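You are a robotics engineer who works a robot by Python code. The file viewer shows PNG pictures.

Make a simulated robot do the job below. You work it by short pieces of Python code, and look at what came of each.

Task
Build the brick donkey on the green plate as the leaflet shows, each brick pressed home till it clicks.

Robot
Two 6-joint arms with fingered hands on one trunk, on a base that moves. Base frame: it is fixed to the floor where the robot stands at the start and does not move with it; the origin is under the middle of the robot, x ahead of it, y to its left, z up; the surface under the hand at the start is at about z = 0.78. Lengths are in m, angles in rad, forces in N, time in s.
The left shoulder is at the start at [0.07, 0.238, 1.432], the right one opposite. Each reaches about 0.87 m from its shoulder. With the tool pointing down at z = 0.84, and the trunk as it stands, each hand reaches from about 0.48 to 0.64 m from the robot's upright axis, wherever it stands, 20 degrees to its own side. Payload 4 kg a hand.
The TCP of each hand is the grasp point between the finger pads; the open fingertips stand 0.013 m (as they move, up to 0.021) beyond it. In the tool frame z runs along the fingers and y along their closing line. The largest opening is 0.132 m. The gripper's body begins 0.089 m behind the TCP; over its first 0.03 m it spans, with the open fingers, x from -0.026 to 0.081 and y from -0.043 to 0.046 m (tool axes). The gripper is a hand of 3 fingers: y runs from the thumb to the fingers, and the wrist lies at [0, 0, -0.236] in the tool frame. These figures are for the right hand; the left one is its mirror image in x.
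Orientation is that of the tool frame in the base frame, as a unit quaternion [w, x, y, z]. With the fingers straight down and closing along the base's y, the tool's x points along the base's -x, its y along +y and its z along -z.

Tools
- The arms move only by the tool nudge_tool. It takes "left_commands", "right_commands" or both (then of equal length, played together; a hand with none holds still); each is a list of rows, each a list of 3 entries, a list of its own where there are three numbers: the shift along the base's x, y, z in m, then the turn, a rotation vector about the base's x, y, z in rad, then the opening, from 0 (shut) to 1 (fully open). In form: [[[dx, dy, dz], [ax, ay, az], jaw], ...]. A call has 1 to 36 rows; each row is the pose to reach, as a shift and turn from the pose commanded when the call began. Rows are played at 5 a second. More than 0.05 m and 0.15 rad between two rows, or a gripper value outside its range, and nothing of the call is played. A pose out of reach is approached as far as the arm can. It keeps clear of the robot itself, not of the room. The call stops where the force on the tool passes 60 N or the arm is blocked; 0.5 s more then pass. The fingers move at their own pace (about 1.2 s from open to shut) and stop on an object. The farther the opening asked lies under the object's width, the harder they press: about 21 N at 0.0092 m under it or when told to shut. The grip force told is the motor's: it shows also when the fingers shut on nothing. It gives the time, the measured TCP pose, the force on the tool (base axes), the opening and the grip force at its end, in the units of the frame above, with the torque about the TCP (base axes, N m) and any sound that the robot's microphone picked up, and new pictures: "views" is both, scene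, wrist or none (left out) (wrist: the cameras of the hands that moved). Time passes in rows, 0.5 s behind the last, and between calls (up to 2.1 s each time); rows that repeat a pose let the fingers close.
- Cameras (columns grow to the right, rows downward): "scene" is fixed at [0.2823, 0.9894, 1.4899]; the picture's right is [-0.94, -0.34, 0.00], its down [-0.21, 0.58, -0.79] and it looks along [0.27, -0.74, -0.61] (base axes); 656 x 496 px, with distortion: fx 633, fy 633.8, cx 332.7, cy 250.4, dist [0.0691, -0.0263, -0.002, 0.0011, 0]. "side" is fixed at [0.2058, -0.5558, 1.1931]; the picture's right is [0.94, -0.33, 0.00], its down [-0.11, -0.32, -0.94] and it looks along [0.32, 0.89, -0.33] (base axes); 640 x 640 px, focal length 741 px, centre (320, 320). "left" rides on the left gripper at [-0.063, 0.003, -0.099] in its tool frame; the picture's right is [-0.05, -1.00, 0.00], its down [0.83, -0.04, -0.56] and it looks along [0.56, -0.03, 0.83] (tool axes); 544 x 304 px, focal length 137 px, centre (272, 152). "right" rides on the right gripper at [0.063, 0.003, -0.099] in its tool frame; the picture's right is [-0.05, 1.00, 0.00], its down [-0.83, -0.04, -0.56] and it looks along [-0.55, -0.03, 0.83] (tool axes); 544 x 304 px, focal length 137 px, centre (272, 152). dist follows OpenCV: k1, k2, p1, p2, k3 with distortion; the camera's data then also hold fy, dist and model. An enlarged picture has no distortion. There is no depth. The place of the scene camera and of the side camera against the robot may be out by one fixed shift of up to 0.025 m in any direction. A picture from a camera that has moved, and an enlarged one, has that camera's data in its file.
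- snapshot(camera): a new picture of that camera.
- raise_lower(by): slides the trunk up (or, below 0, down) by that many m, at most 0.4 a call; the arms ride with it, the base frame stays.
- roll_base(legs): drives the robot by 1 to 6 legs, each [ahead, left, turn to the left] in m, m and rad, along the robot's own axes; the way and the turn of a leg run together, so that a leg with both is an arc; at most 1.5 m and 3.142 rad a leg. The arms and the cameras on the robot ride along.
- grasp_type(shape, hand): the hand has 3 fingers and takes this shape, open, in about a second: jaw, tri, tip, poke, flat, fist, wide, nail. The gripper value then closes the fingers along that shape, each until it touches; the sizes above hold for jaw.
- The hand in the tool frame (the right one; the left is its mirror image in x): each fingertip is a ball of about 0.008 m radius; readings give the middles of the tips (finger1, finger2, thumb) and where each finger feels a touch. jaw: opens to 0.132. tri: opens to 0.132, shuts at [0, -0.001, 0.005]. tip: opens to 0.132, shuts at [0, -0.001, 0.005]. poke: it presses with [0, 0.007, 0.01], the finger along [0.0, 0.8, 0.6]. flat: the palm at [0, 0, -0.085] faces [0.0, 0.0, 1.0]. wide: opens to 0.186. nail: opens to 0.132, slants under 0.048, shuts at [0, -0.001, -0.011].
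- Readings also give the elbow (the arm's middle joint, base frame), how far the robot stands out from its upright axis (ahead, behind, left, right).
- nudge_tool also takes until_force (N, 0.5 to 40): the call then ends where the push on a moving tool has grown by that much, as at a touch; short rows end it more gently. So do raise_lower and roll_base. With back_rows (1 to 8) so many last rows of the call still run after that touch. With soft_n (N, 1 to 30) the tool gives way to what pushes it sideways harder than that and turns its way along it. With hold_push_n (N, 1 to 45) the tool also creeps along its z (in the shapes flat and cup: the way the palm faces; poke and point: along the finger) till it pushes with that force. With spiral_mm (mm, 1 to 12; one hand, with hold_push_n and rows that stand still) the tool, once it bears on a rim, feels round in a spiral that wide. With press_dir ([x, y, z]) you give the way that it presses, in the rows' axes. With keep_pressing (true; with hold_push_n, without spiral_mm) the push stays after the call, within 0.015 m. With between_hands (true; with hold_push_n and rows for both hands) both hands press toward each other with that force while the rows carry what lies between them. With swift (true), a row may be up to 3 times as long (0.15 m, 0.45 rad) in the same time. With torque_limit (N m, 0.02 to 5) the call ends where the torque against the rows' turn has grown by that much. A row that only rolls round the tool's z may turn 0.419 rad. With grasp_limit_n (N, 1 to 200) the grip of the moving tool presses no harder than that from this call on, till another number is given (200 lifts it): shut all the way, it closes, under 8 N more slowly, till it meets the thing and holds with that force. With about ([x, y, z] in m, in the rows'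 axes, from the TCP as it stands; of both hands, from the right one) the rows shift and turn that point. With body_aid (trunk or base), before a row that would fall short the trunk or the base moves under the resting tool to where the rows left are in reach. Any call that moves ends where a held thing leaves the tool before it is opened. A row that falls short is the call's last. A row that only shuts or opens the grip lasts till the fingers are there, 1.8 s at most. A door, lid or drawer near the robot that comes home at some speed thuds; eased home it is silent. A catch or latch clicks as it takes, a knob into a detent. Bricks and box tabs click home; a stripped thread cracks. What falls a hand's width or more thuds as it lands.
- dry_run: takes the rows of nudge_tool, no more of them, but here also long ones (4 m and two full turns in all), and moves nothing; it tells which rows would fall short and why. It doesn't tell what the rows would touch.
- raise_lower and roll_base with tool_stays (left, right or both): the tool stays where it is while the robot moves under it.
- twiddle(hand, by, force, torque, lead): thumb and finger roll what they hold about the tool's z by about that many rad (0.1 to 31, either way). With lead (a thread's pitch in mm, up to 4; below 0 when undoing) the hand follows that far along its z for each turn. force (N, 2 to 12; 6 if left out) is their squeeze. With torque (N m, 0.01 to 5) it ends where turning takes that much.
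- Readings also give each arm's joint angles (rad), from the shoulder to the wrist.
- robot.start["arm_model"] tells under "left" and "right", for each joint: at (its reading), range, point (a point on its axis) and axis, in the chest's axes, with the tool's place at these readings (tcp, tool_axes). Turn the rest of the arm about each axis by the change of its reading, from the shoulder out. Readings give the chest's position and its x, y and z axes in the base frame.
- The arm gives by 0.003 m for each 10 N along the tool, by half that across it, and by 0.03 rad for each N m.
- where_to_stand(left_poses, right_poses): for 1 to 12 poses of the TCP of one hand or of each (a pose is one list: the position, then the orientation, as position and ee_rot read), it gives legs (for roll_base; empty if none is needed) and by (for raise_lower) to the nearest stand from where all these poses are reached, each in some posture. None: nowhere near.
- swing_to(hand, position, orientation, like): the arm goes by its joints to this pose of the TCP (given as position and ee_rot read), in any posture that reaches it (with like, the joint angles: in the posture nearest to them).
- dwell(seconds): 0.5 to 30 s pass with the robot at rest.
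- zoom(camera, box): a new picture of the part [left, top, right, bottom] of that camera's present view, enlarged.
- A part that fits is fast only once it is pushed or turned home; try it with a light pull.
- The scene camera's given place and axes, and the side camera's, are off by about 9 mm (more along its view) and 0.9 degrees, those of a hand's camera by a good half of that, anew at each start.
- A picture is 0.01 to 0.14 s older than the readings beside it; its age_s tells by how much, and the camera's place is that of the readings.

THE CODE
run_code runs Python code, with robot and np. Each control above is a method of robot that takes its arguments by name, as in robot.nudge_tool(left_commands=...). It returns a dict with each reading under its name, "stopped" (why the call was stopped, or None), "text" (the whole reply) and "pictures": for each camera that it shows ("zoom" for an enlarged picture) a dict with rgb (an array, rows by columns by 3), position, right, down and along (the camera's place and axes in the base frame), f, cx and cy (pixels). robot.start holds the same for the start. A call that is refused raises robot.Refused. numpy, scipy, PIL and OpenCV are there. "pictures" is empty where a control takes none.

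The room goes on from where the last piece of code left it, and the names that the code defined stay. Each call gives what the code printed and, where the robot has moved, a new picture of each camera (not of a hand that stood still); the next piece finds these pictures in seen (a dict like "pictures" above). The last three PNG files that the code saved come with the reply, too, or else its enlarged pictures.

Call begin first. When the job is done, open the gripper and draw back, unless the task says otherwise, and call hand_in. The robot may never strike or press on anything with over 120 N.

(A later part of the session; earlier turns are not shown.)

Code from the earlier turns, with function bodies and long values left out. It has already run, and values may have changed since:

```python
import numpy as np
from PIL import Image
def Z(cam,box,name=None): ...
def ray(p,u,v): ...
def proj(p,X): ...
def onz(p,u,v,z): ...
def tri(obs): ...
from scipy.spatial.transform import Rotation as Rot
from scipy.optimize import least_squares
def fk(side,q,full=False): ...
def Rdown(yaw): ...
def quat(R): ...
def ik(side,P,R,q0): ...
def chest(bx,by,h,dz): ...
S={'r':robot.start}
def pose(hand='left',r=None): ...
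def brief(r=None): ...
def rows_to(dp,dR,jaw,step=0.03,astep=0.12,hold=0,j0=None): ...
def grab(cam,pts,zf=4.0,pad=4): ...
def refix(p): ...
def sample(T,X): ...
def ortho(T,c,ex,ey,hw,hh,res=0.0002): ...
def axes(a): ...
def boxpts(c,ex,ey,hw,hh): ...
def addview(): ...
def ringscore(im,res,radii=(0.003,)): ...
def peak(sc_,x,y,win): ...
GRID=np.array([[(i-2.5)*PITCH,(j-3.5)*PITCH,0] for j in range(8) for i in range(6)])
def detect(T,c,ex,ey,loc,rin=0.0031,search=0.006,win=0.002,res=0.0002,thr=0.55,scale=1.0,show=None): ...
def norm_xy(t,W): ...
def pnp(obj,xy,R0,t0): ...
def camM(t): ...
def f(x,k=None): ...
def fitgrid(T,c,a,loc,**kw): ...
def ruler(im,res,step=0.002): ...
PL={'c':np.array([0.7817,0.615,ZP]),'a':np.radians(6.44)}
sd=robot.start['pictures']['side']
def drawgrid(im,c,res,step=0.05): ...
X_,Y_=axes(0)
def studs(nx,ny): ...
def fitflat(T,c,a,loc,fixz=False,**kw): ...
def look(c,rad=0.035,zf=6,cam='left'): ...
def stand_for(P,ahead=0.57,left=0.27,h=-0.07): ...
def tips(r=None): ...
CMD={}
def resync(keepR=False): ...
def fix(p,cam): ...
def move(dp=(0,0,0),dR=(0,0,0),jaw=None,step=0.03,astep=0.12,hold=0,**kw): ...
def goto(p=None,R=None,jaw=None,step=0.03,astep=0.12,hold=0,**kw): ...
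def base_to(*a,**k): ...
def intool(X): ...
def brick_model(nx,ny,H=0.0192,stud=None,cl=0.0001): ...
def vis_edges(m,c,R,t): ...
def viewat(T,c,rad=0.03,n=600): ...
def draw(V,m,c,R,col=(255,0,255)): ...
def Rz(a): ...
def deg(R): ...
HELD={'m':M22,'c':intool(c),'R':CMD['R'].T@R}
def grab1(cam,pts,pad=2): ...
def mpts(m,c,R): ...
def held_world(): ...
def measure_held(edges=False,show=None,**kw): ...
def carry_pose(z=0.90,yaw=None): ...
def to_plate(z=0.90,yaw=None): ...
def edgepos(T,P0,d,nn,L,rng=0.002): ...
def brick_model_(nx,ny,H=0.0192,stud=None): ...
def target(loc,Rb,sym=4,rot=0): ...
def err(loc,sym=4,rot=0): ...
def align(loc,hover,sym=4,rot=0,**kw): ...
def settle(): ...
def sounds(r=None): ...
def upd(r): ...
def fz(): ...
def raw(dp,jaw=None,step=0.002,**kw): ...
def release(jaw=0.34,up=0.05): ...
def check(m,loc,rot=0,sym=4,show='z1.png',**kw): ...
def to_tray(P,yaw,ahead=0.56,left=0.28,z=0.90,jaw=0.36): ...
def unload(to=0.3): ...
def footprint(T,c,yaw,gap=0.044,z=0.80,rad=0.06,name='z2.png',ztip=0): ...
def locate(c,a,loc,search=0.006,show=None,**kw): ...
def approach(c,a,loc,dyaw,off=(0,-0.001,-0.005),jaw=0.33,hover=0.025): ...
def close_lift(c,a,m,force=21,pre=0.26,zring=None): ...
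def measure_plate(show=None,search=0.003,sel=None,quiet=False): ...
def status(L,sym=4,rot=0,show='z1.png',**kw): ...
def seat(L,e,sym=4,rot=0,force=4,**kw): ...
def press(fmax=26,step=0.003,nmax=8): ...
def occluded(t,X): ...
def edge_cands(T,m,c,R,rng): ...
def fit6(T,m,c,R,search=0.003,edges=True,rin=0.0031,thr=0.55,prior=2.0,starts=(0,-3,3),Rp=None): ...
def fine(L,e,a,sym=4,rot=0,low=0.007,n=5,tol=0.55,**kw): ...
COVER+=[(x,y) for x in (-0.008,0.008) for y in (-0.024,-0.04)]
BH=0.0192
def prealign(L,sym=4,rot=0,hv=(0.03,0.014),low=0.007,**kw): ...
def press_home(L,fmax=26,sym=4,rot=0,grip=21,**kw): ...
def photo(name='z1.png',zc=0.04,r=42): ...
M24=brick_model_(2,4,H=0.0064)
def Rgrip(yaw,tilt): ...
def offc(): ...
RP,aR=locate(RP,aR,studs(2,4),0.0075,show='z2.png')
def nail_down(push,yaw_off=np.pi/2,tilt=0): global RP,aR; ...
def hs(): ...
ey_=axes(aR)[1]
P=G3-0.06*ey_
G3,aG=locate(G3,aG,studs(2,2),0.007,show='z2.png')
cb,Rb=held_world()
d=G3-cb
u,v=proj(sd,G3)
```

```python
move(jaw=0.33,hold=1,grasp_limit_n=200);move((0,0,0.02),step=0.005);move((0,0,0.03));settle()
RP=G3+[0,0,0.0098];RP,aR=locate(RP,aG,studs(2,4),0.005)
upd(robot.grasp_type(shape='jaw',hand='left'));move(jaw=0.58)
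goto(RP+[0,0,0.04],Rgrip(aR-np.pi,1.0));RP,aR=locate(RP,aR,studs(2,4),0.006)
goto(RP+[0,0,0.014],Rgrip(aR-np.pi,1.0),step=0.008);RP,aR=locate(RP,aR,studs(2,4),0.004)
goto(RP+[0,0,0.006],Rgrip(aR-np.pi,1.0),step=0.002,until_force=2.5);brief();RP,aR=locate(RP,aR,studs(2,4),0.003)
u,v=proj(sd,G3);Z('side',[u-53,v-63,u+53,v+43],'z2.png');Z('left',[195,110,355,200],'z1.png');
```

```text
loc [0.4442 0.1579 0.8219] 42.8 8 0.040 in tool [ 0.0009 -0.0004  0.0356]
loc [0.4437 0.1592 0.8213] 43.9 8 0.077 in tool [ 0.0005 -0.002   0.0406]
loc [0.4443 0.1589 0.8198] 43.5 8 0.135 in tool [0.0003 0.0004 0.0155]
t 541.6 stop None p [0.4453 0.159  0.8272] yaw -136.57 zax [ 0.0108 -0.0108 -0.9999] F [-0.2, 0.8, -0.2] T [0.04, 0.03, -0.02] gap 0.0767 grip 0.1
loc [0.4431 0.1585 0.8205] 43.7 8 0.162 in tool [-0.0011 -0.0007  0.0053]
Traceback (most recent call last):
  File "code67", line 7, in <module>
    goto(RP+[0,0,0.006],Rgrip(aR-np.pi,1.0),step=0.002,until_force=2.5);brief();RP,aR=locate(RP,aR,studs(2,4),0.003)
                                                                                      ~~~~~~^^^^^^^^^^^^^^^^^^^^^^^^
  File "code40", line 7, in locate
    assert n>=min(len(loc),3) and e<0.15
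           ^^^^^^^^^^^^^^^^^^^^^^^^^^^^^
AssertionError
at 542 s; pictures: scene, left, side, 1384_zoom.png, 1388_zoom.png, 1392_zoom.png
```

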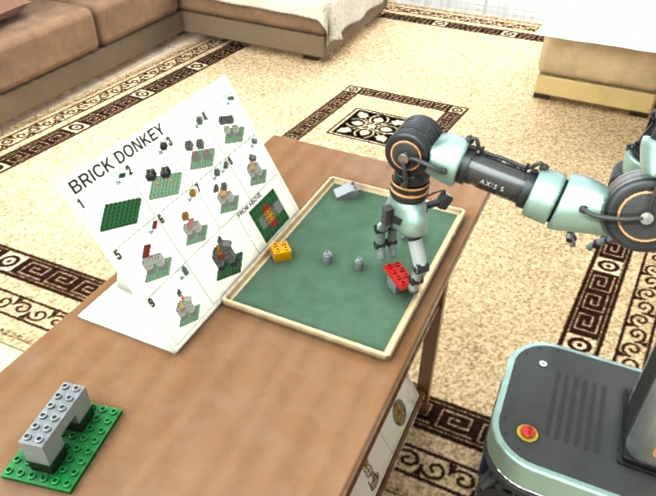

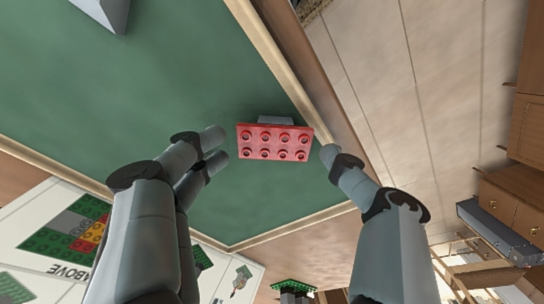

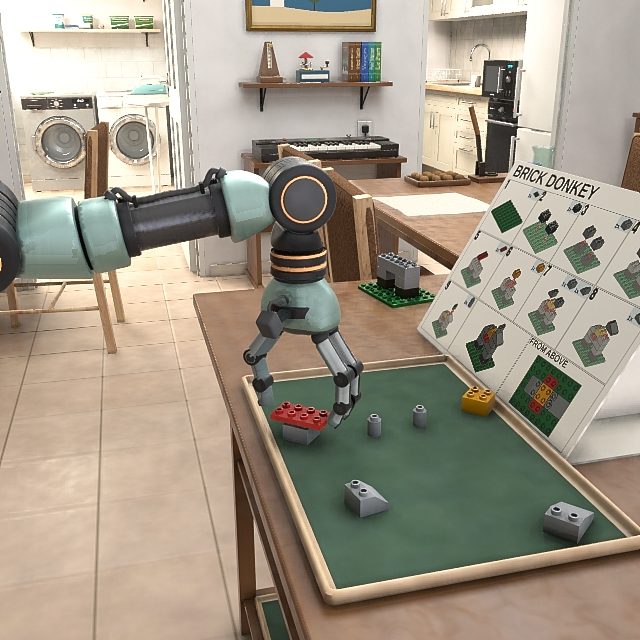

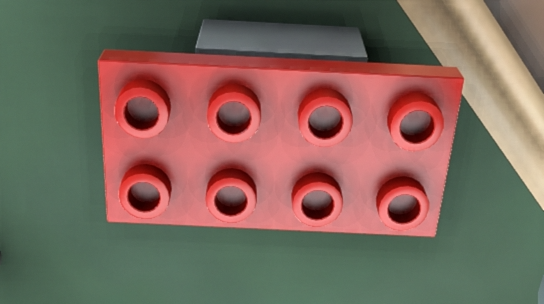

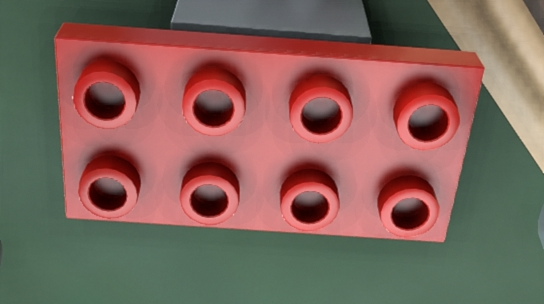

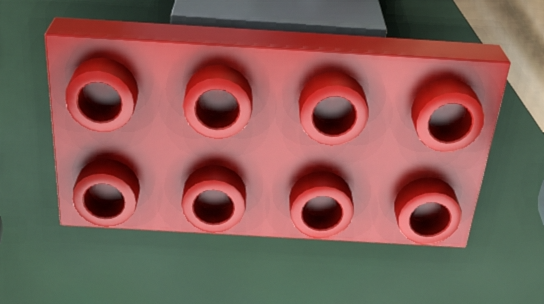

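```python
def loc6(m,c,R,show='z1.png',**kw):
    settle();T=grab1('left',mpts(m,c,R),pad=5);c,R=fit6(T,m,c,R,**kw);print('loc6',c,deg(R),'in tool',intool(c),S['fit'])
    if show: Image.fromarray(draw(viewat(T,c+R[:,2]*m['H']*0.6,rad=max(0.03,np.abs(m['st'][:,:2]).max()+0.02)),m,c,R)).save(show)
    return c,R
c,R=loc6(M24,RP-[0,0,0.0105],Rz(aR))
off=np.array([0,-0.0005,0.0047])
goto(c-CMD['R']@off,step=0.002,until_force=2.5);brief();c,R=loc6(M24,c,R)
d=c-CMD['R']@off-CMD['p']
if np.linalg.norm(d)>0.0006: move(d*0.8);c,R=loc6(M24,c,R)
u,v=proj(sd,G3);Z('side',[u-53,v-63,u+53,v+43],'z2.png');tips()
```

```text
loc6 [0.4435 0.1587 0.81  ] [-0.85 -0.35 43.4 ] in tool [-0.0007 -0.0007  0.0158] studs 8 res 0.169 edges 118 inl 118 res 0.046
t 544.3 stop None p [0.4432 0.159  0.8144] yaw -136.57 zax [ 0.0108 -0.0108 -0.9999] F [-0.4, 0.2, 0.0] T [-0.02, -0.01, -0.01] gap 0.0767 grip 0.1
loc6 [0.4444 0.1589 0.8103] [-0.75 -0.58 43.49] in tool [ 0.0008 -0.0001  0.0044] studs 8 res 0.148 edges 118 inl 116 res 0.048
loc6 [0.4442 0.159  0.8109] [-0.85 -0.65 43.44] in tool [ 0.0001 -0.0006  0.0041] studs 8 res 0.150 edges 118 inl 115 res 0.045
tips [[-0.0118, 0.0459, 0.0053], [0.0119, 0.047, 0.0053], [0.0002, -0.0481, 0.0038]] []
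at 546 s; pictures: scene, left, side, z1.png, z2.png
```

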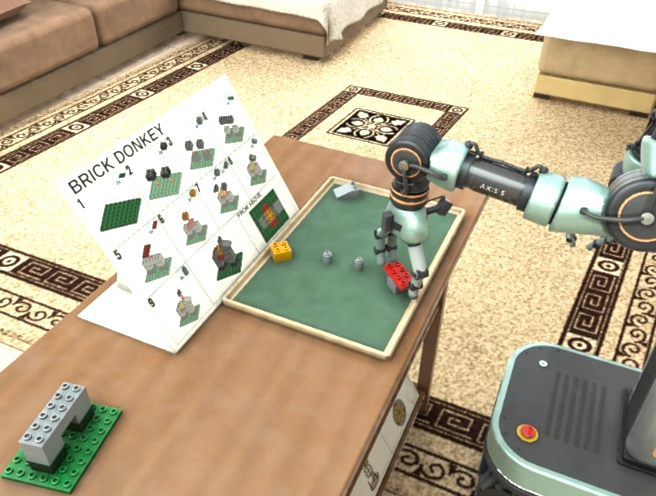

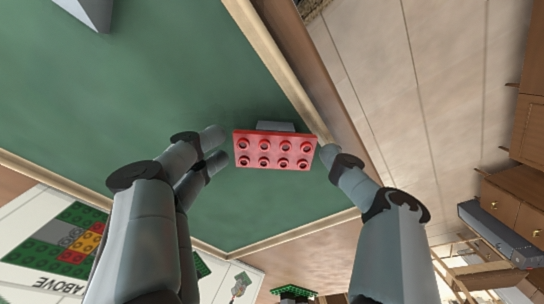

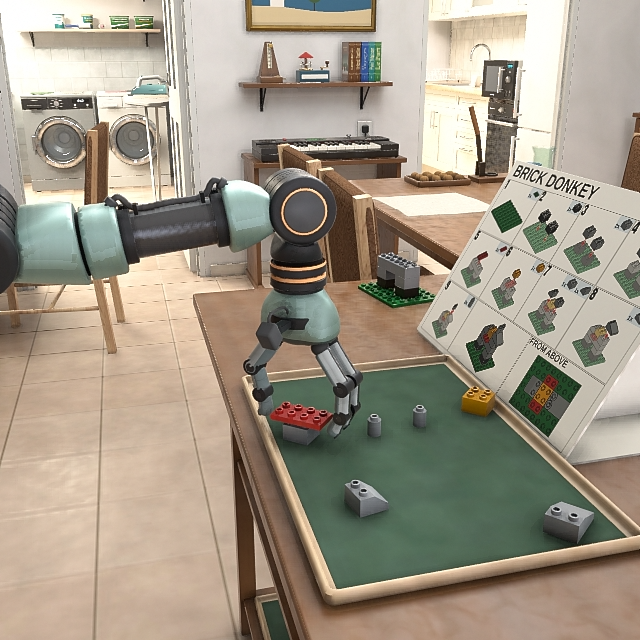

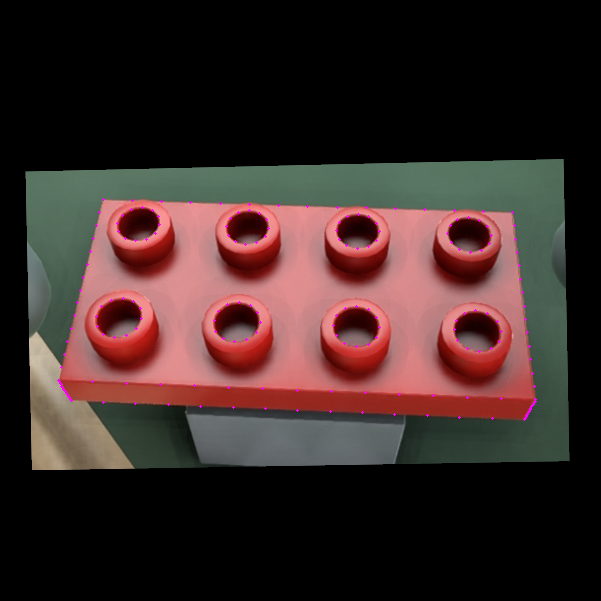

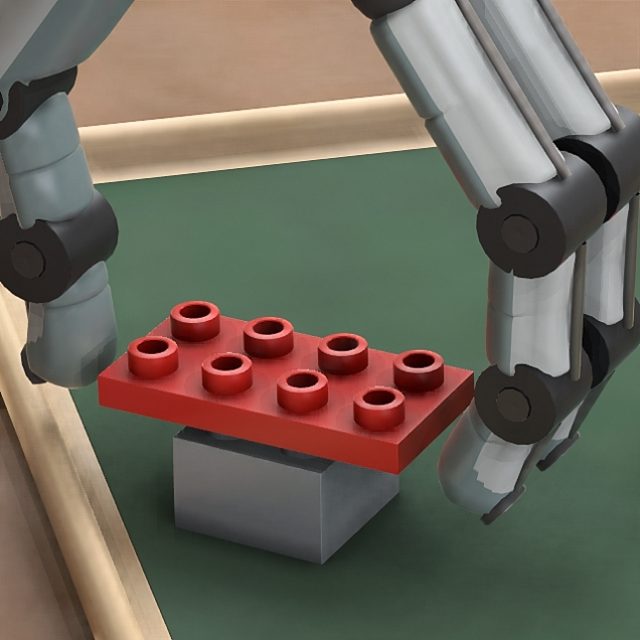

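```python
move(jaw=0.5);move(jaw=0.0,hold=2,grasp_limit_n=11);brief();tips()
HELD.update(m=M24,c=intool(c)+[0,-0.001,0],R=CMD['R'].T@R);measure_held(edges=True)
move((0,0,0.008),step=0.002);settle();brief();tips();measure_held(edges=True,show='z1.png')
Z('side',[u-53,v-63,u+53,v+43],'z2.png');
```

```text
t 548.0 stop None p [0.4444 0.1578 0.8156] yaw -136.57 zax [ 0.0108 -0.0108 -0.9999] F [-0.4, -0.2, 0.1] T [0.01, 0.01, 0.04] gap 0.0579 grip 11.4
tips [[-0.0118, 0.0363, 0.0053], [0.0114, 0.0385, 0.0048], [-0.0001, -0.0384, 0.0046]] ['left_touch: [[-0.0105, 0.0321, 0.005], [0.0117, 0.0324, 0.0048], [-0.0001, -0.0316, 0.0048]]']
held [0.0003 0.     0.0039] [-0.52 -0.76 43.56] studs 8 res 0.133 edges 115 inl 103 res 0.052
t 549.6 stop None p [0.4456 0.1593 0.8231] yaw -136.57 zax [ 0.0108 -0.0108 -0.9999] F [0.0, 1.9, -0.8] T [-0.03, 0.02, -0.05] gap 0.0579 grip 11.2
tips [[-0.0118, 0.0363, 0.0053], [0.0114, 0.0385, 0.0048], [-0.0001, -0.0384, 0.0046]] ['left_touch: [[-0.011, 0.0319, 0.0047], [0.0121, 0.0321, 0.005], [0.0003, -0.0317, 0.0036]]']
held [0.0003 0.     0.0039] [-0.51 -0.77 43.56] studs 8 res 0.126 edges 114 inl 103 res 0.050
at 550 s; pictures: scene, left, side, z1.png, z2.png
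```

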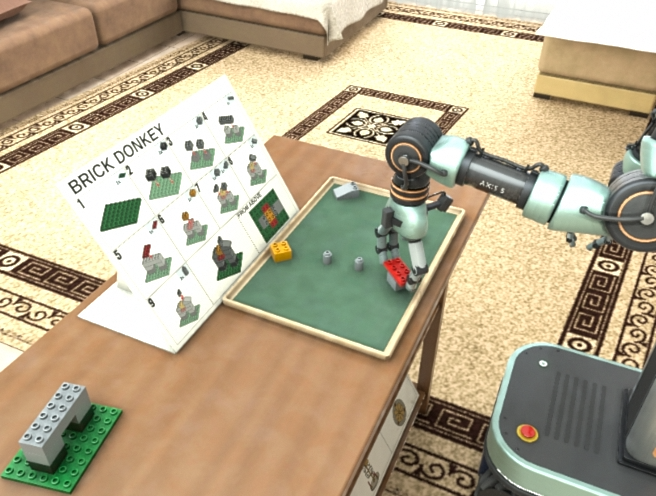

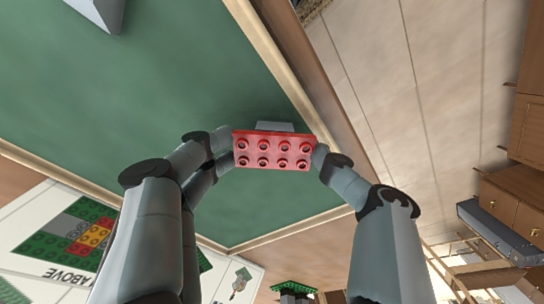

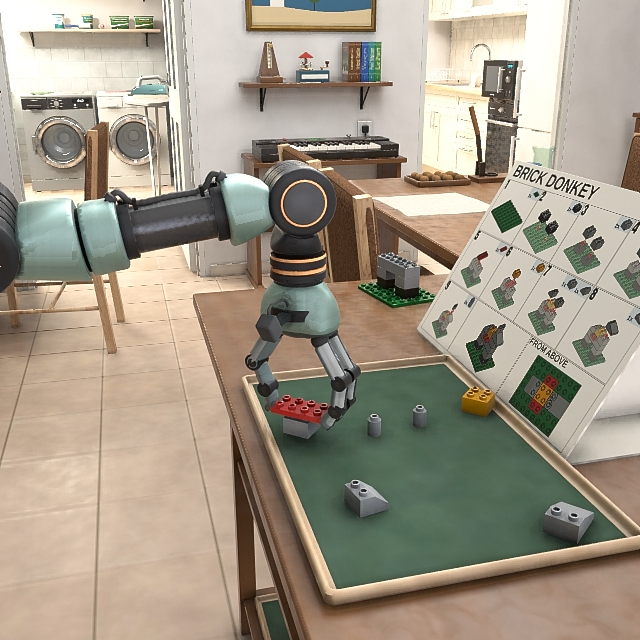

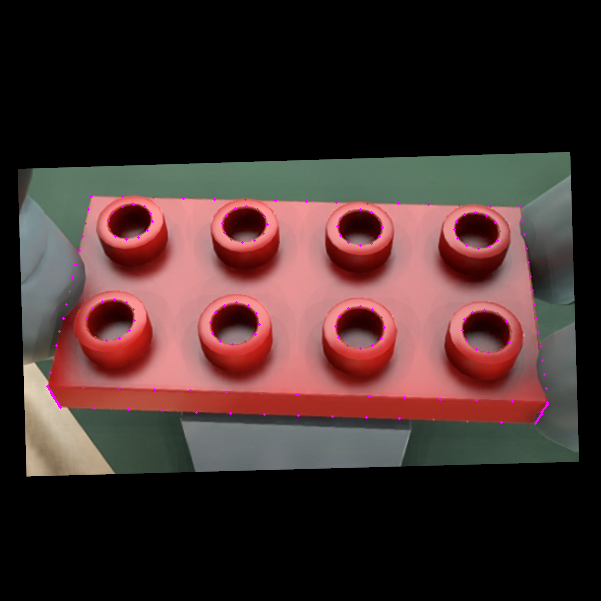

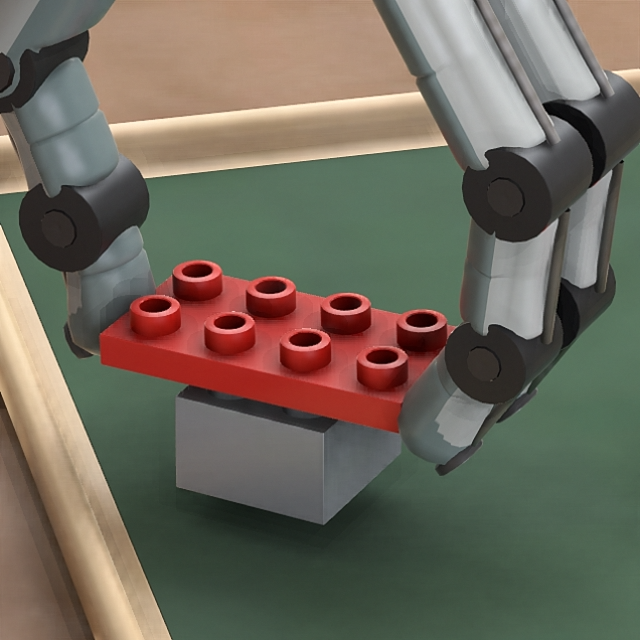

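```python
move((0.02,0,0),step=0.01)
cb,Rb=held_world();aN=np.arctan2(Rb[1,0],Rb[0,0]);print(np.degrees(aN))
move((0,0,0),(0,0,np.radians(86)-aN),astep=0.08);settle();measure_held(edges=True);brief()
cb,Rb=held_world()
T=look(cb-[0.03,0.02,0.01],0.05,4)
c0=np.array([0.43,cb[1]-0.025,0.7885]);Image.fromarray(drawgrid(ortho(T,c0,X_,Y_,0.06,0.04,0.0002),c0,0.0002,0.01)).save('z1.png')
u,v=proj(sd,cb-[0.02,0,0]);Z('side',[u-53,v-43,u+53,v+63],'z2.png');print(cb,T[0]['position'])
```

```text
43.559442535047054
held [ 0.0003 -0.      0.0039] [-0.65 -0.74 85.89] studs 8 res 0.108 edges 115 inl 103 res 0.055
t 553.5 stop None p [0.4642 0.1577 0.8236] yaw -94.14 zax [ 0.014  -0.0033 -0.9999] F [-0.1, -0.2, -0.1] T [0.03, -0.02, -0.02] gap 0.0579 grip 10.9
[0.4645 0.1588 0.8191] [0.4627 0.0974 0.9163]
at 554 s; pictures: scene, left, side, z1.png, z2.png
```

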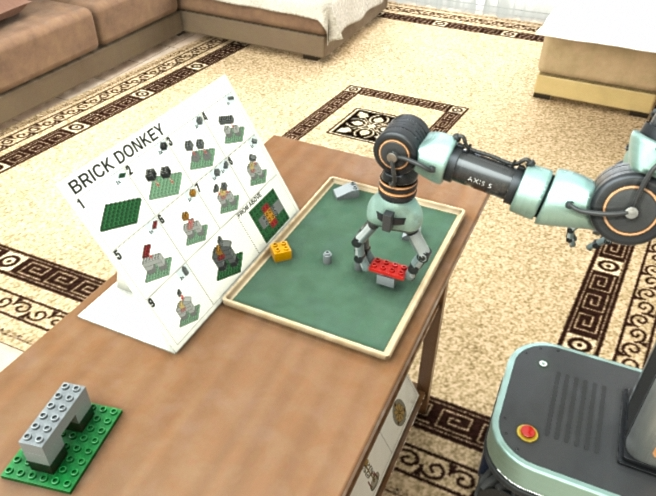

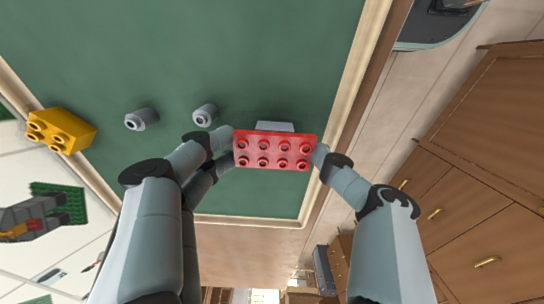

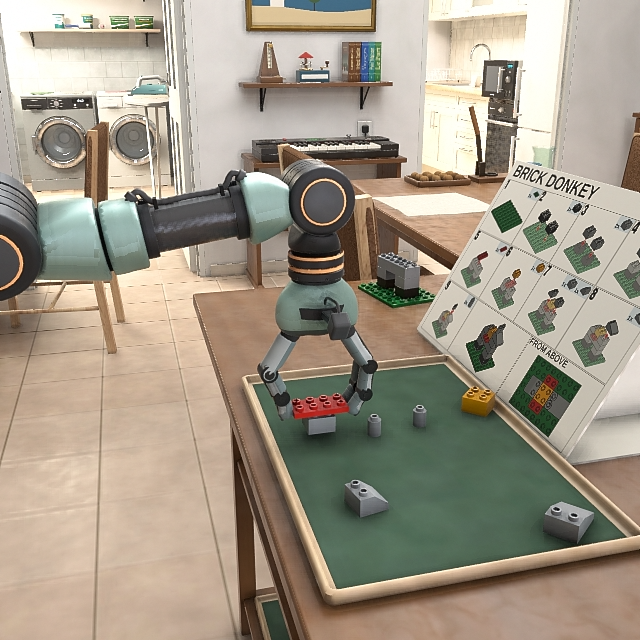

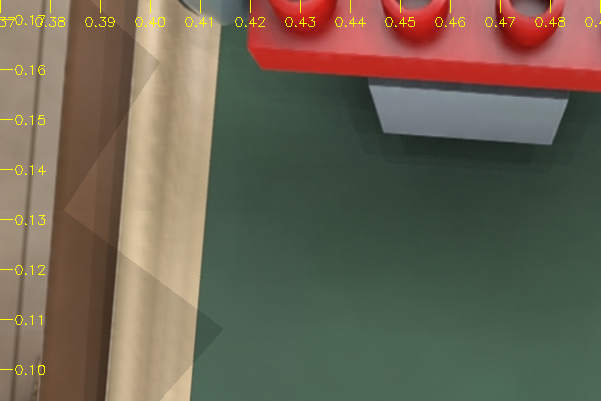

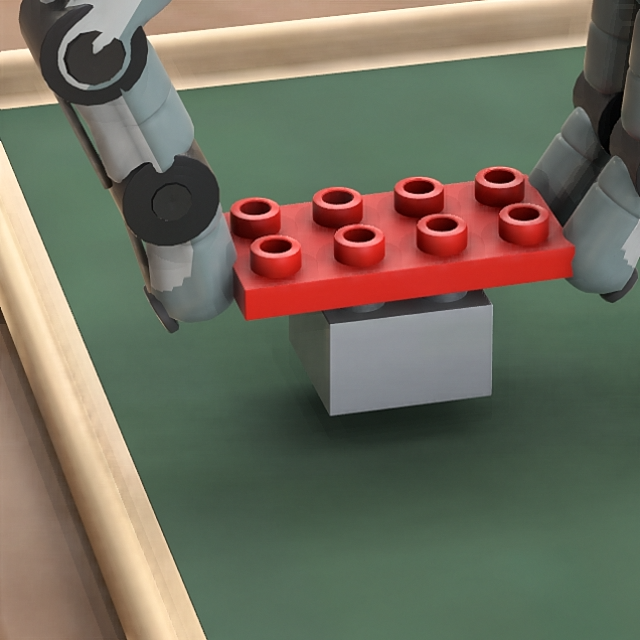

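```python
ref_side=Z('side',[230,360,400,530]);ref_corner=Z('side',[290,550,396,640])
dirn=np.array([np.cos(np.radians(176)),np.sin(np.radians(176)),0])
move(jaw=0.0,hold=1,grasp_limit_n=15)
move(dirn*0.025+[0,0,-0.0045],step=0.006);print(fz())
r=move(dirn*0.021,step=0.001,until_force=2.0);brief();print(fz());measure_held(edges=True)
cb,Rb=held_world();u,v=proj(sd,cb);Z('side',[u-53,v-43,u+53,v+63],'z2.png');Z('left',[195,95,355,185],'z1.png');
```

```text
[-0.1  -0.12  0.11]
t 561.9 stop stopped in row 21 (left hand): the force on the tool changed by as much as was asked; the commanded pose now lies on the row's line, as far along as the tool got p [0.418  0.1624 0.8245] yaw -94.05 zax [ 0.0139 -0.0061 -0.9999] F [-0.3, 0.3, 0.3] T [0.03, -0.01, 0.0] gap 0.0578 grip 15.0
[-0.18  0.12 -0.25]
held [ 0.0003 -0.0001  0.004 ] [-0.87 -0.62 85.76] studs 8 res 0.115 edges 115 inl 103 res 0.049
at 562 s; pictures: scene, left, side, z2.png, z1.png
```

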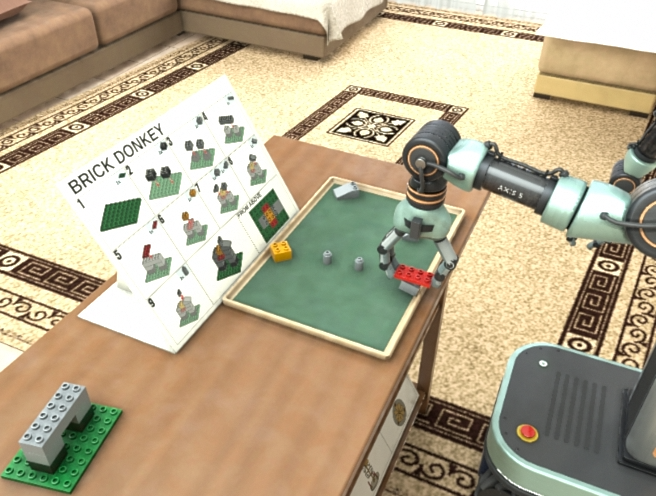

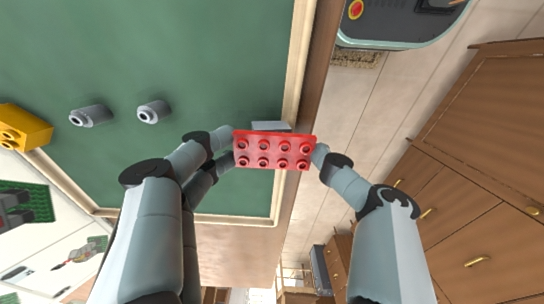

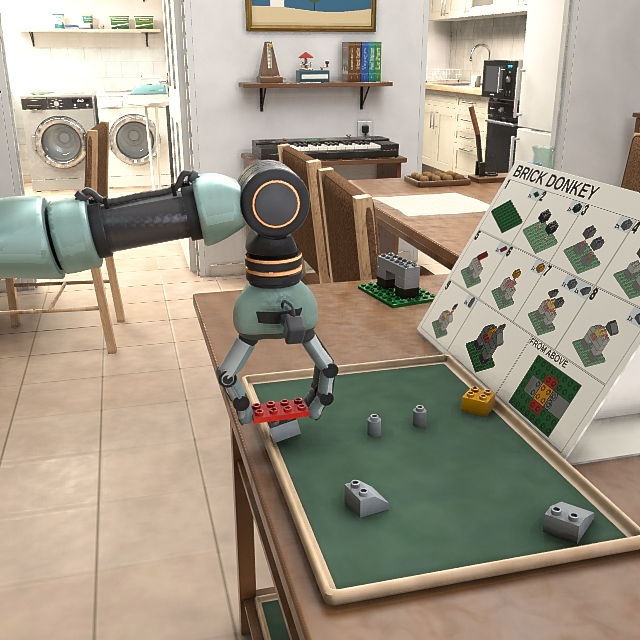

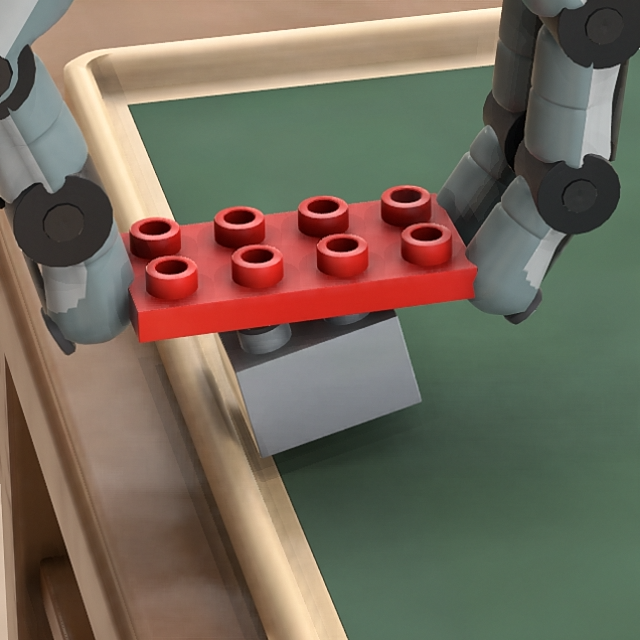

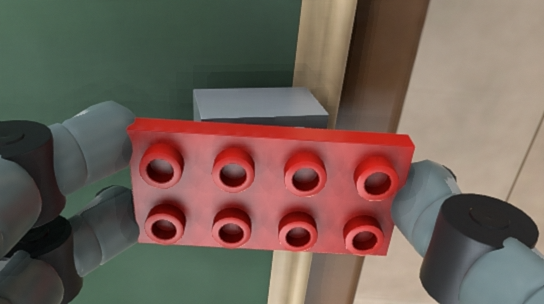

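```python
move((0,0,0.004),step=0.001);settle();brief()
Z('side',[u-53,v-43,u+53,v+63],'z2.png');
```

```text
t 564.2 stop None p [0.4188 0.1629 0.8282] yaw -94.14 zax [ 0.0139 -0.0062 -0.9999] F [-0.5, 0.0, 0.1] T [0.03, -0.03, 0.02] gap 0.0578 grip 15.0
at 564 s; pictures: scene, left, side, z2.png
```

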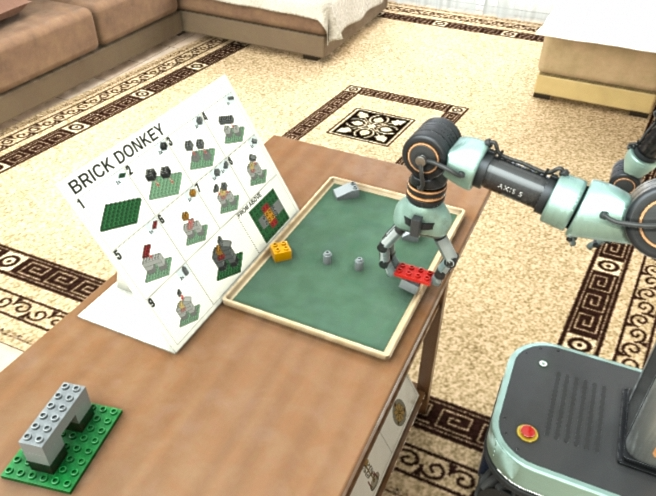

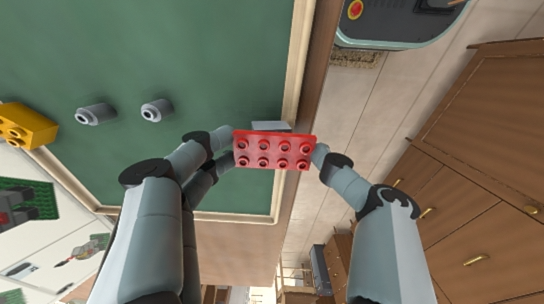

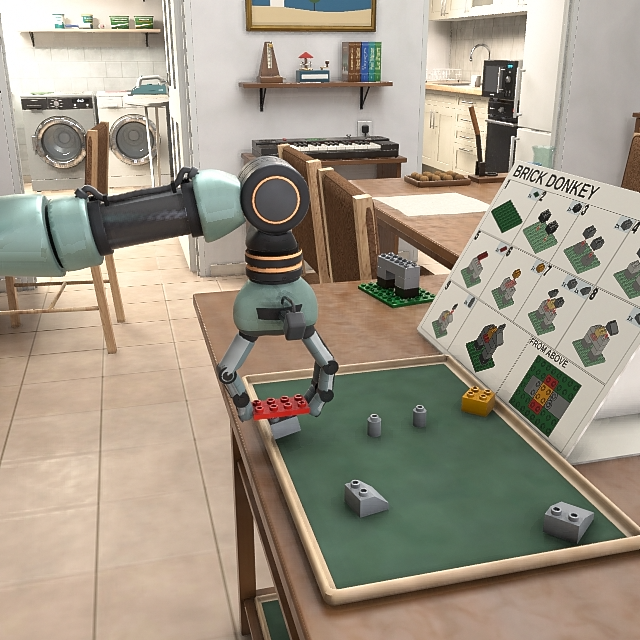

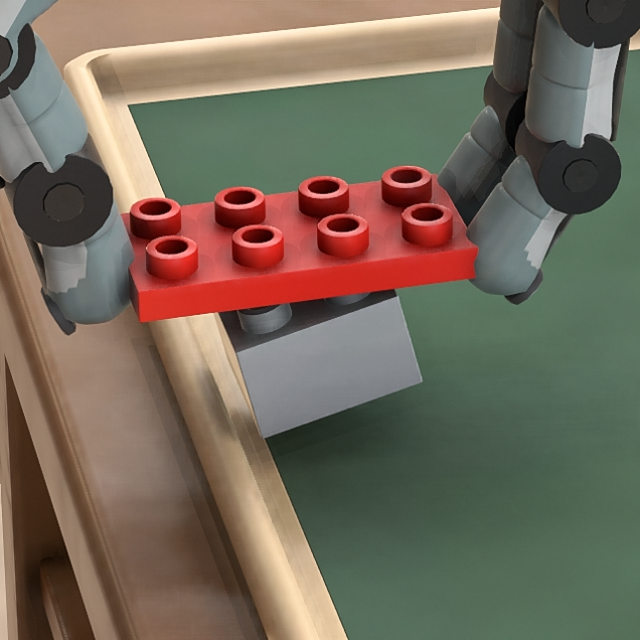

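```python
r=move(dirn*0.006+[0,0,0.001],step=0.001,until_force=3.0);brief();print(fz());A=Z('side',[u-53,v-43,u+53,v+63])['rgb']
move((0,0,0.003),step=0.001);settle();brief();B=Z('side',[u-53,v-43,u+53,v+63])['rgb']
Image.fromarray(np.hstack([A,B])[100:560]).save('z2.png')
```

```text
t 566.0 stop None p [0.4119 0.1632 0.8302] yaw -94.14 zax [ 0.0139 -0.0062 -0.9999] F [1.2, 0.4, 0.0] T [0.04, 0.0, 0.02] gap 0.0578 grip 14.8
[-0.15 -0.37 -0.01]
t 567.8 stop None p [0.4141 0.163  0.8326] yaw -94.05 zax [ 0.0126 -0.0047 -0.9999] F [0.8, 0.0, -0.1] T [0.03, -0.01, 0.01] gap 0.0578 grip 15.3
at 568 s; pictures: scene, left, side, z2.png
```

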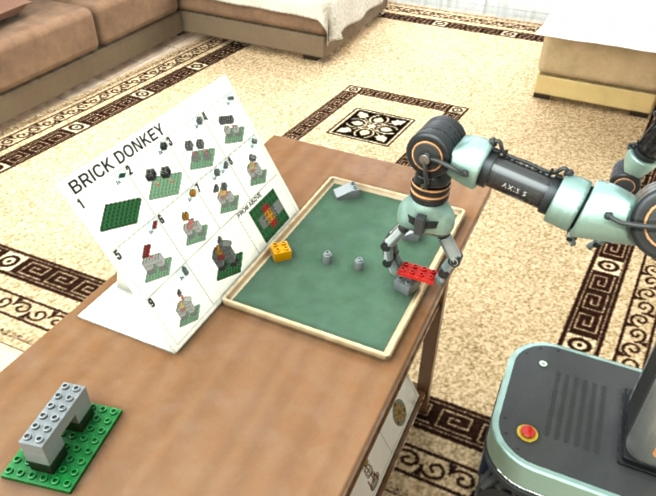

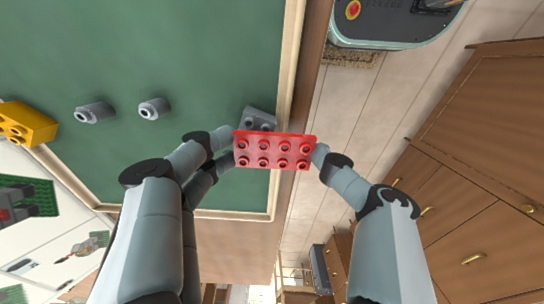

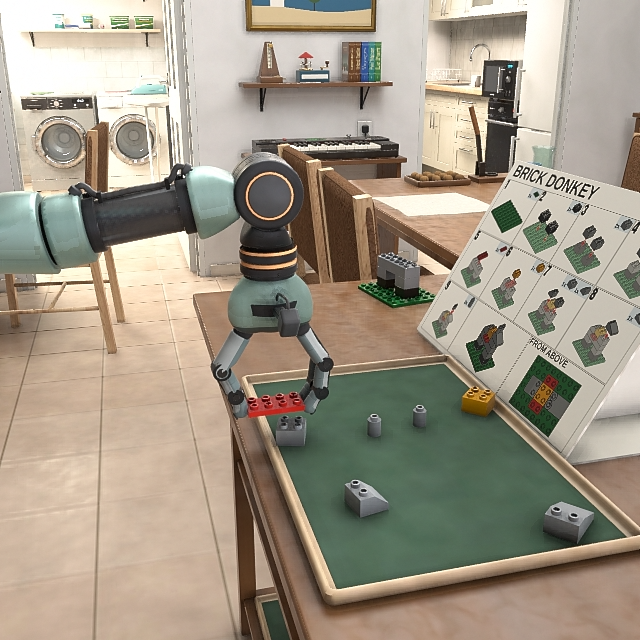

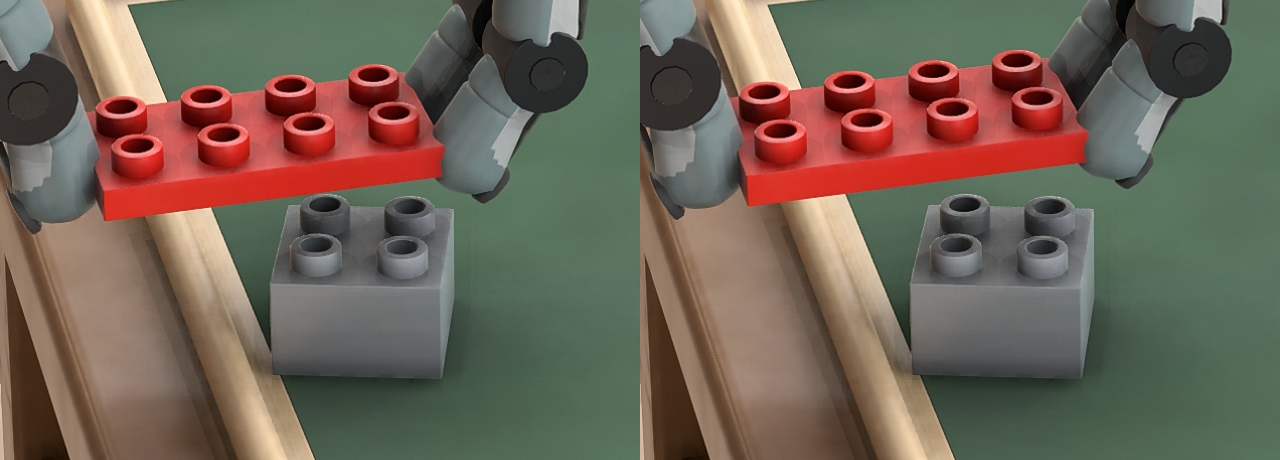

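```python
move((0.03,0,0.04),step=0.015);settle();measure_held(edges=True);tips()
goto(carry_pose(0.90),step=0.02)
to_plate(z=0.925);brief();tips()
L=(0,0,3*BH);e,a=prealign(L,sym=2,rot=np.pi/2)
if np.hypot(e[0],e[1])<0.8: e,a=seat(L,e,sym=2,rot=np.pi/2,force=3);tips()
```

```text
held [ 0.0004 -0.0001  0.004 ] [-0.75 -0.67 85.84] studs 8 res 0.123 edges 114 inl 101 res 0.048
tips [[-0.0118, 0.0363, 0.0053], [0.0119, 0.037, 0.0051], [-0.0001, -0.0384, 0.0046]] ['left_touch: [[-0.0109, 0.0324, 0.004], [0.0119, 0.0312, 0.0046], [-0.0001, -0.0325, 0.0036]]']
base [0.0471, 0.3678, -0.064] None
base [0.1691, 0.3728, -0.06] None
t 579.6 stop None p [0.7421 0.6123 0.9223] yaw -83.68 zax [-0.0028 -0.0002 -1.    ] F [-0.2, -0.3, 0.6] T [0.0, -0.01, -0.02] gap 0.0578 grip 14.9
tips [[-0.0118, 0.0363, 0.0053], [0.0119, 0.037, 0.0051], [-0.0001, -0.0384, 0.0046]] ['left_touch: [[-0.0104, 0.032, 0.0045], [0.0124, 0.0312, 0.0048], [0.0, -0.0316, 0.0038]]']
plate [0.7811 0.6155 0.7939] [ 0.16 -0.09  6.02] n 18 good 15
held [ 0.0004 -0.0001  0.004 ] [ 0.41 -0.23 96.3 ] studs 8 res 0.115 edges 114 inl 102 res 0.050
plate [0.7806 0.6168 0.7931] [ 0.26 -0.03  6.25] n 13 good 11
held [ 0.0004 -0.0001  0.004 ] [-0.14  0.06 95.98] studs 8 res 0.116 edges 114 inl 107 res 0.046
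  err mm [ 0.3  -1.29 14.89] deg [-0.32 -0.11 -0.28]
plate [0.78   0.6169 0.7927] [0.15 0.07 6.27] n 14 good 12
held [ 0.0003 -0.0001  0.004 ] [-0.21 -0.05 95.88] studs 8 res 0.107 edges 115 inl 97 res 0.048
  err mm [ 0.61 -0.89  7.46] deg [-0.1  -0.28 -0.39]
plate [0.7799 0.6159 0.7935] [0.21 0.17 6.28] n 15 good 11
held [ 0.0004 -0.0001  0.004 ] [-0.17 -0.04 96.27] studs 8 res 0.108 edges 115 inl 103 res 0.050
  err mm [0.31 0.62 6.21] deg [-0.16 -0.34 -0.01]
plate [0.7798 0.616  0.7932] [0.12 0.14 6.28] n 15 good 12
held [ 0.0004 -0.0001  0.004 ] [-0.17 -0.05 96.3 ] studs 8 res 0.109 edges 114 inl 101 res 0.053
  err mm [0.35 0.07 7.19] deg [-0.07 -0.31  0.01]
t 588.9 stop stopped in row 9 (left hand): the force on the tool changed by as much as was asked; the commanded pose now lies on the row's line, as far along as the tool got p [0.7799 0.6159 0.8536] yaw -83.84 zax [ 0.0135 -0.0149 -0.9998] F [0.5, -0.6, 0.4] T [0.04, 0.03, -0.03] gap 0.0577 grip 14.4
plate [0.7797 0.6155 0.7936] [0.78 0.07 6.35] n 12 good 9
held [ 0.0003 -0.0003  0.0035] [-0.62  0.07 96.3 ] studs 8 res 0.111 edges 116 inl 104 res 0.046
  err mm [0.42 0.79 2.78] deg [-0.85 -0.7  -0.04]
tips [[-0.0118, 0.0363, 0.0053], [0.0119, 0.037, 0.0051], [-0.0001, -0.0384, 0.0046]] ['left_touch: [[-0.0109, 0.0307, 0.0047], [0.012, 0.0304, 0.0042], [0.0, -0.0323, 0.0045]]']
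at 589 s; pictures: scene, right, left, side, z1.png
```

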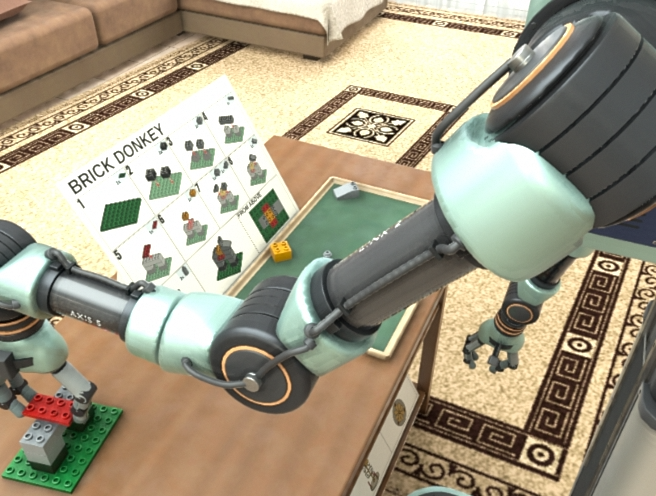

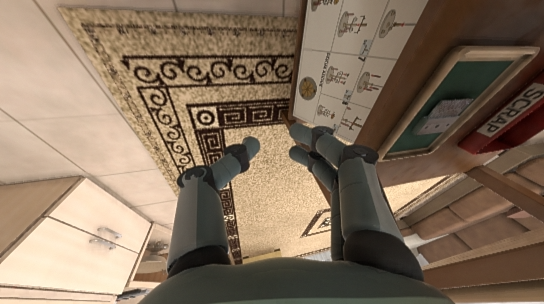

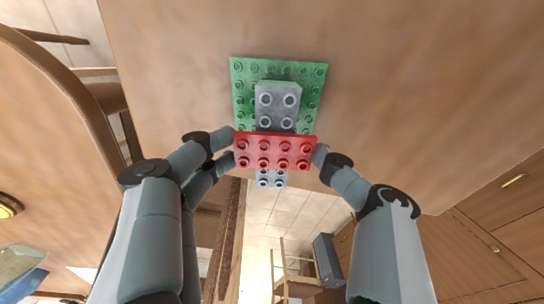

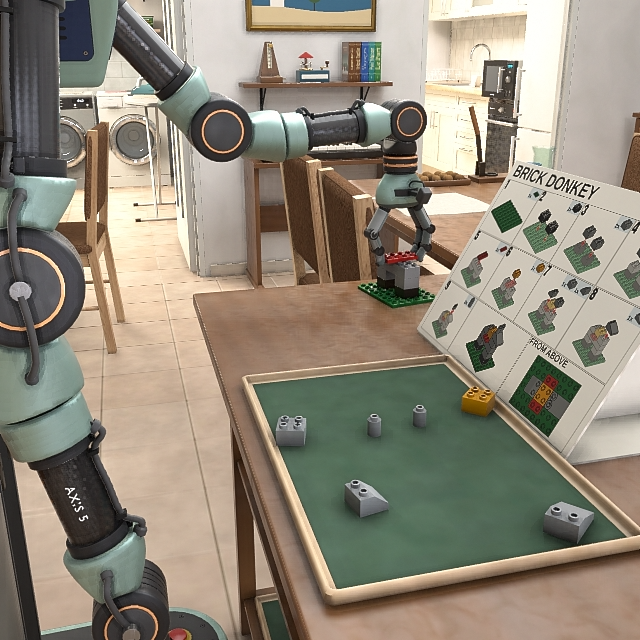

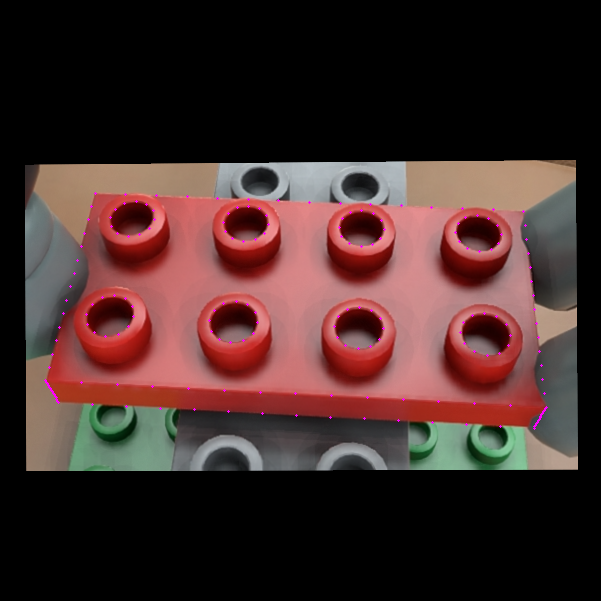

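```python
TOPS={3*BH:[(x,y) for x in (-0.008,0.008) for y in (-0.04,-0.024,0.024,0.04)]}
def measure_plate(show=None,search=0.003,sel=None,quiet=False):
    ex,ey=PL['R'][:,0],PL['R'][:,1];zt=max(TOPS)
    T=grab('left',boxpts(PL['c'],ex,ey,0.05,0.066)+boxpts(PL['c']+[0,0,zt],ex,ey,0.016,0.05),4.5)
    G0=np.array([g for g in GRID if not any(abs(g[0]-x)<1e-3 and abs(g[1]-y)<1e-3 for x,y in COVER)])
    t=T[0];M=camM(t);c=PL['c'].copy();R=PL['R'].copy()
    for it in range(3):
        OB=[];XY=[]
        for z,G in [(0,G0)]+([(z,np.array([[x,y,z] for x,y in v])) for z,v in TOPS.items() if v] if it else []):
            G=np.array([g for g in G if not occluded(t,c+R@g)])
            if len(G)==0: continue
            idx,W=detect(T,c+R[:,2]*z,R[:,0],R[:,1],G,search=search if it==0 else 0.0004,thr=0.68,win=[0.0014,0.0012,0.0007][it],show=show if z==0 else None)
            if len(idx): OB.append(G[idx]);XY.append(norm_xy(t,W))
        OB=np.vstack(OB);xy=np.vstack(XY)
        def f(x):
            R2=Rot.from_rotvec(x[3:]).as_matrix()@R
            P=(OB@R2.T+x[:3]-t['position'])@M
            return np.r_[((P[:,:2]/P[:,2:]-xy)*P[:,2:]*1000).ravel(),R2[:2,2]*(25 if it==0 else 8)]
        s=least_squares(f,np.r_[c,0,0,0],loss='soft_l1',f_scale=0.1);s=least_squares(f,s.x,loss='cauchy',f_scale=0.12)
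        c=s.x[:3];R=Rot.from_rotvec(s.x[3:]).as_matrix()@R
    res=np.linalg.norm(s.fun[:-2].reshape(-1,2),axis=1);good=(res<0.2)
    if not quiet: print('plate',c,deg(R),'n',len(OB),'good',good.sum(),'tops',(good&(OB[:,2]>0)).sum(),'/',(OB[:,2]>0).sum())
    assert good.sum()>=6,'plate not found'
    PL['c']=c;PL['R']=R;PL['a']=np.arctan2(R[1,0],R[0,0]);S['Tp']=T
    return c,R
e,a=status(L,2,np.pi/2)
if np.hypot(e[0],e[1])<0.7 and e[2]<3.6:
    raw((0,0,0),jaw=0.0,grasp_limit_n=21)
    raw((0,0,-0.004),step=0.001);print(fz());tips();e,a=status(L,2,np.pi/2)
    for i in range(5):
        ok=press(20,step=0.002,nmax=1);tips();e,a=status(L,2,np.pi/2)
        if ok or HELD['c'][2]<0.0008 or np.abs(a).max()>2.5: break
```

```text
plate [0.7798 0.6155 0.7935] [0.2  0.51 6.42] n 20 good 17 tops 8 / 8
held [ 0.0003 -0.0003  0.0035] [-0.69  0.08 96.26] studs 8 res 0.107 edges 115 inl 102 res 0.043
  err mm [-0.05  0.19  2.96] deg [-0.29 -1.21 -0.16]
[ 0.1  -0.69  5.64]
tips [[-0.0117, 0.0356, 0.0047], [0.0119, 0.037, 0.0051], [-0.0001, -0.0384, 0.0046]] ['left_touch: [[-0.0108, 0.0308, 0.0051], [0.0117, 0.031, 0.0043], [-0.0001, -0.0321, 0.0047]]']
plate [0.7795 0.6155 0.7944] [0.21 0.62 6.44] n 20 good 17 tops 8 / 8
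held [ 0.0002 -0.0005  0.0028] [-0.62  0.13 96.27] studs 8 res 0.103 edges 114 inl 100 res 0.040
  err mm [-0.04  0.2   2.78] deg [-0.34 -1.23 -0.17]
  press F [-0.67 -0.83  8.94] z 0.8521
tips [[-0.0129, 0.0367, 0.0042], [0.0123, 0.0357, 0.0049], [-0.0001, -0.0384, 0.0046]] ['left_touch: [[-0.0102, 0.0315, 0.0041], [0.0121, 0.0314, 0.0044], [-0.0002, -0.0315, 0.0041]]']
plate [0.7788 0.6151 0.7941] [0.2  0.67 6.45] n 20 good 17 tops 8 / 8
held [ 0.0003 -0.0006  0.0024] [-0.78  0.02 96.23] studs 8 res 0.125 edges 117 inl 103 res 0.051
  err mm [-0.03  0.25  2.29] deg [-0.22 -1.46 -0.22]
  press F [-1.2  -0.75  8.72] z 0.8499
tips [[-0.0129, 0.0367, 0.0042], [0.0123, 0.0357, 0.0049], [-0.0001, -0.0384, 0.0046]] ['left_touch: [[-0.0112, 0.0306, 0.0045], [0.0117, 0.0299, 0.0055], [0.0, -0.0322, 0.0038]]']
plate [0.7796 0.6145 0.7938] [0.21 0.65 6.45] n 20 good 18 tops 8 / 8
held [ 0.0004 -0.0007  0.0025] [-0.75 -0.22 96.28] studs 8 res 0.140 edges 117 inl 99 res 0.044
  err mm [-0.02  0.31  0.26] deg [ 0.01 -1.4  -0.17]
  press F [-1.28 -0.54  9.57] z 0.8494
tips [[-0.0129, 0.0367, 0.0042], [0.0123, 0.0357, 0.0049], [-0.0001, -0.0384, 0.0046]] ['left_touch: [[-0.0115, 0.0312, 0.0043], [0.0119, 0.0312, 0.0048], [0.0, -0.0331, 0.004]]']
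plate [0.7796 0.6144 0.7939] [0.19 0.67 6.45] n 20 good 18 tops 8 / 8
held [ 0.0004 -0.0007  0.0023] [-0.64 -0.02 96.27] studs 8 res 0.128 edges 117 inl 99 res 0.045
  err mm [-0.02  0.32 -0.18] deg [-0.17 -1.31 -0.17]
>>> 595.9 heard: click
  press F [-1.52 -0.06 12.36] z 0.8502
tips [[-0.0129, 0.0367, 0.0042], [0.0125, 0.0355, 0.0036], [-0.0001, -0.0384, 0.0046]] ['left_touch: [[-0.0106, 0.031, 0.0043], [0.0123, 0.0306, 0.0033], [-0.0002, -0.0328, 0.0052]]', 'heard: click']
plate [0.7787 0.6144 0.7946] [0.2  0.69 6.46] n 20 good 17 tops 8 / 8
held [ 0.0004 -0.0008  0.0018] [-0.33  0.   96.22] studs 8 res 0.124 edges 117 inl 102 res 0.054
  err mm [-0.04  0.34 -0.27] deg [-0.21 -1.02 -0.24]
at 596 s; pictures: scene, left, side, z1.png
```

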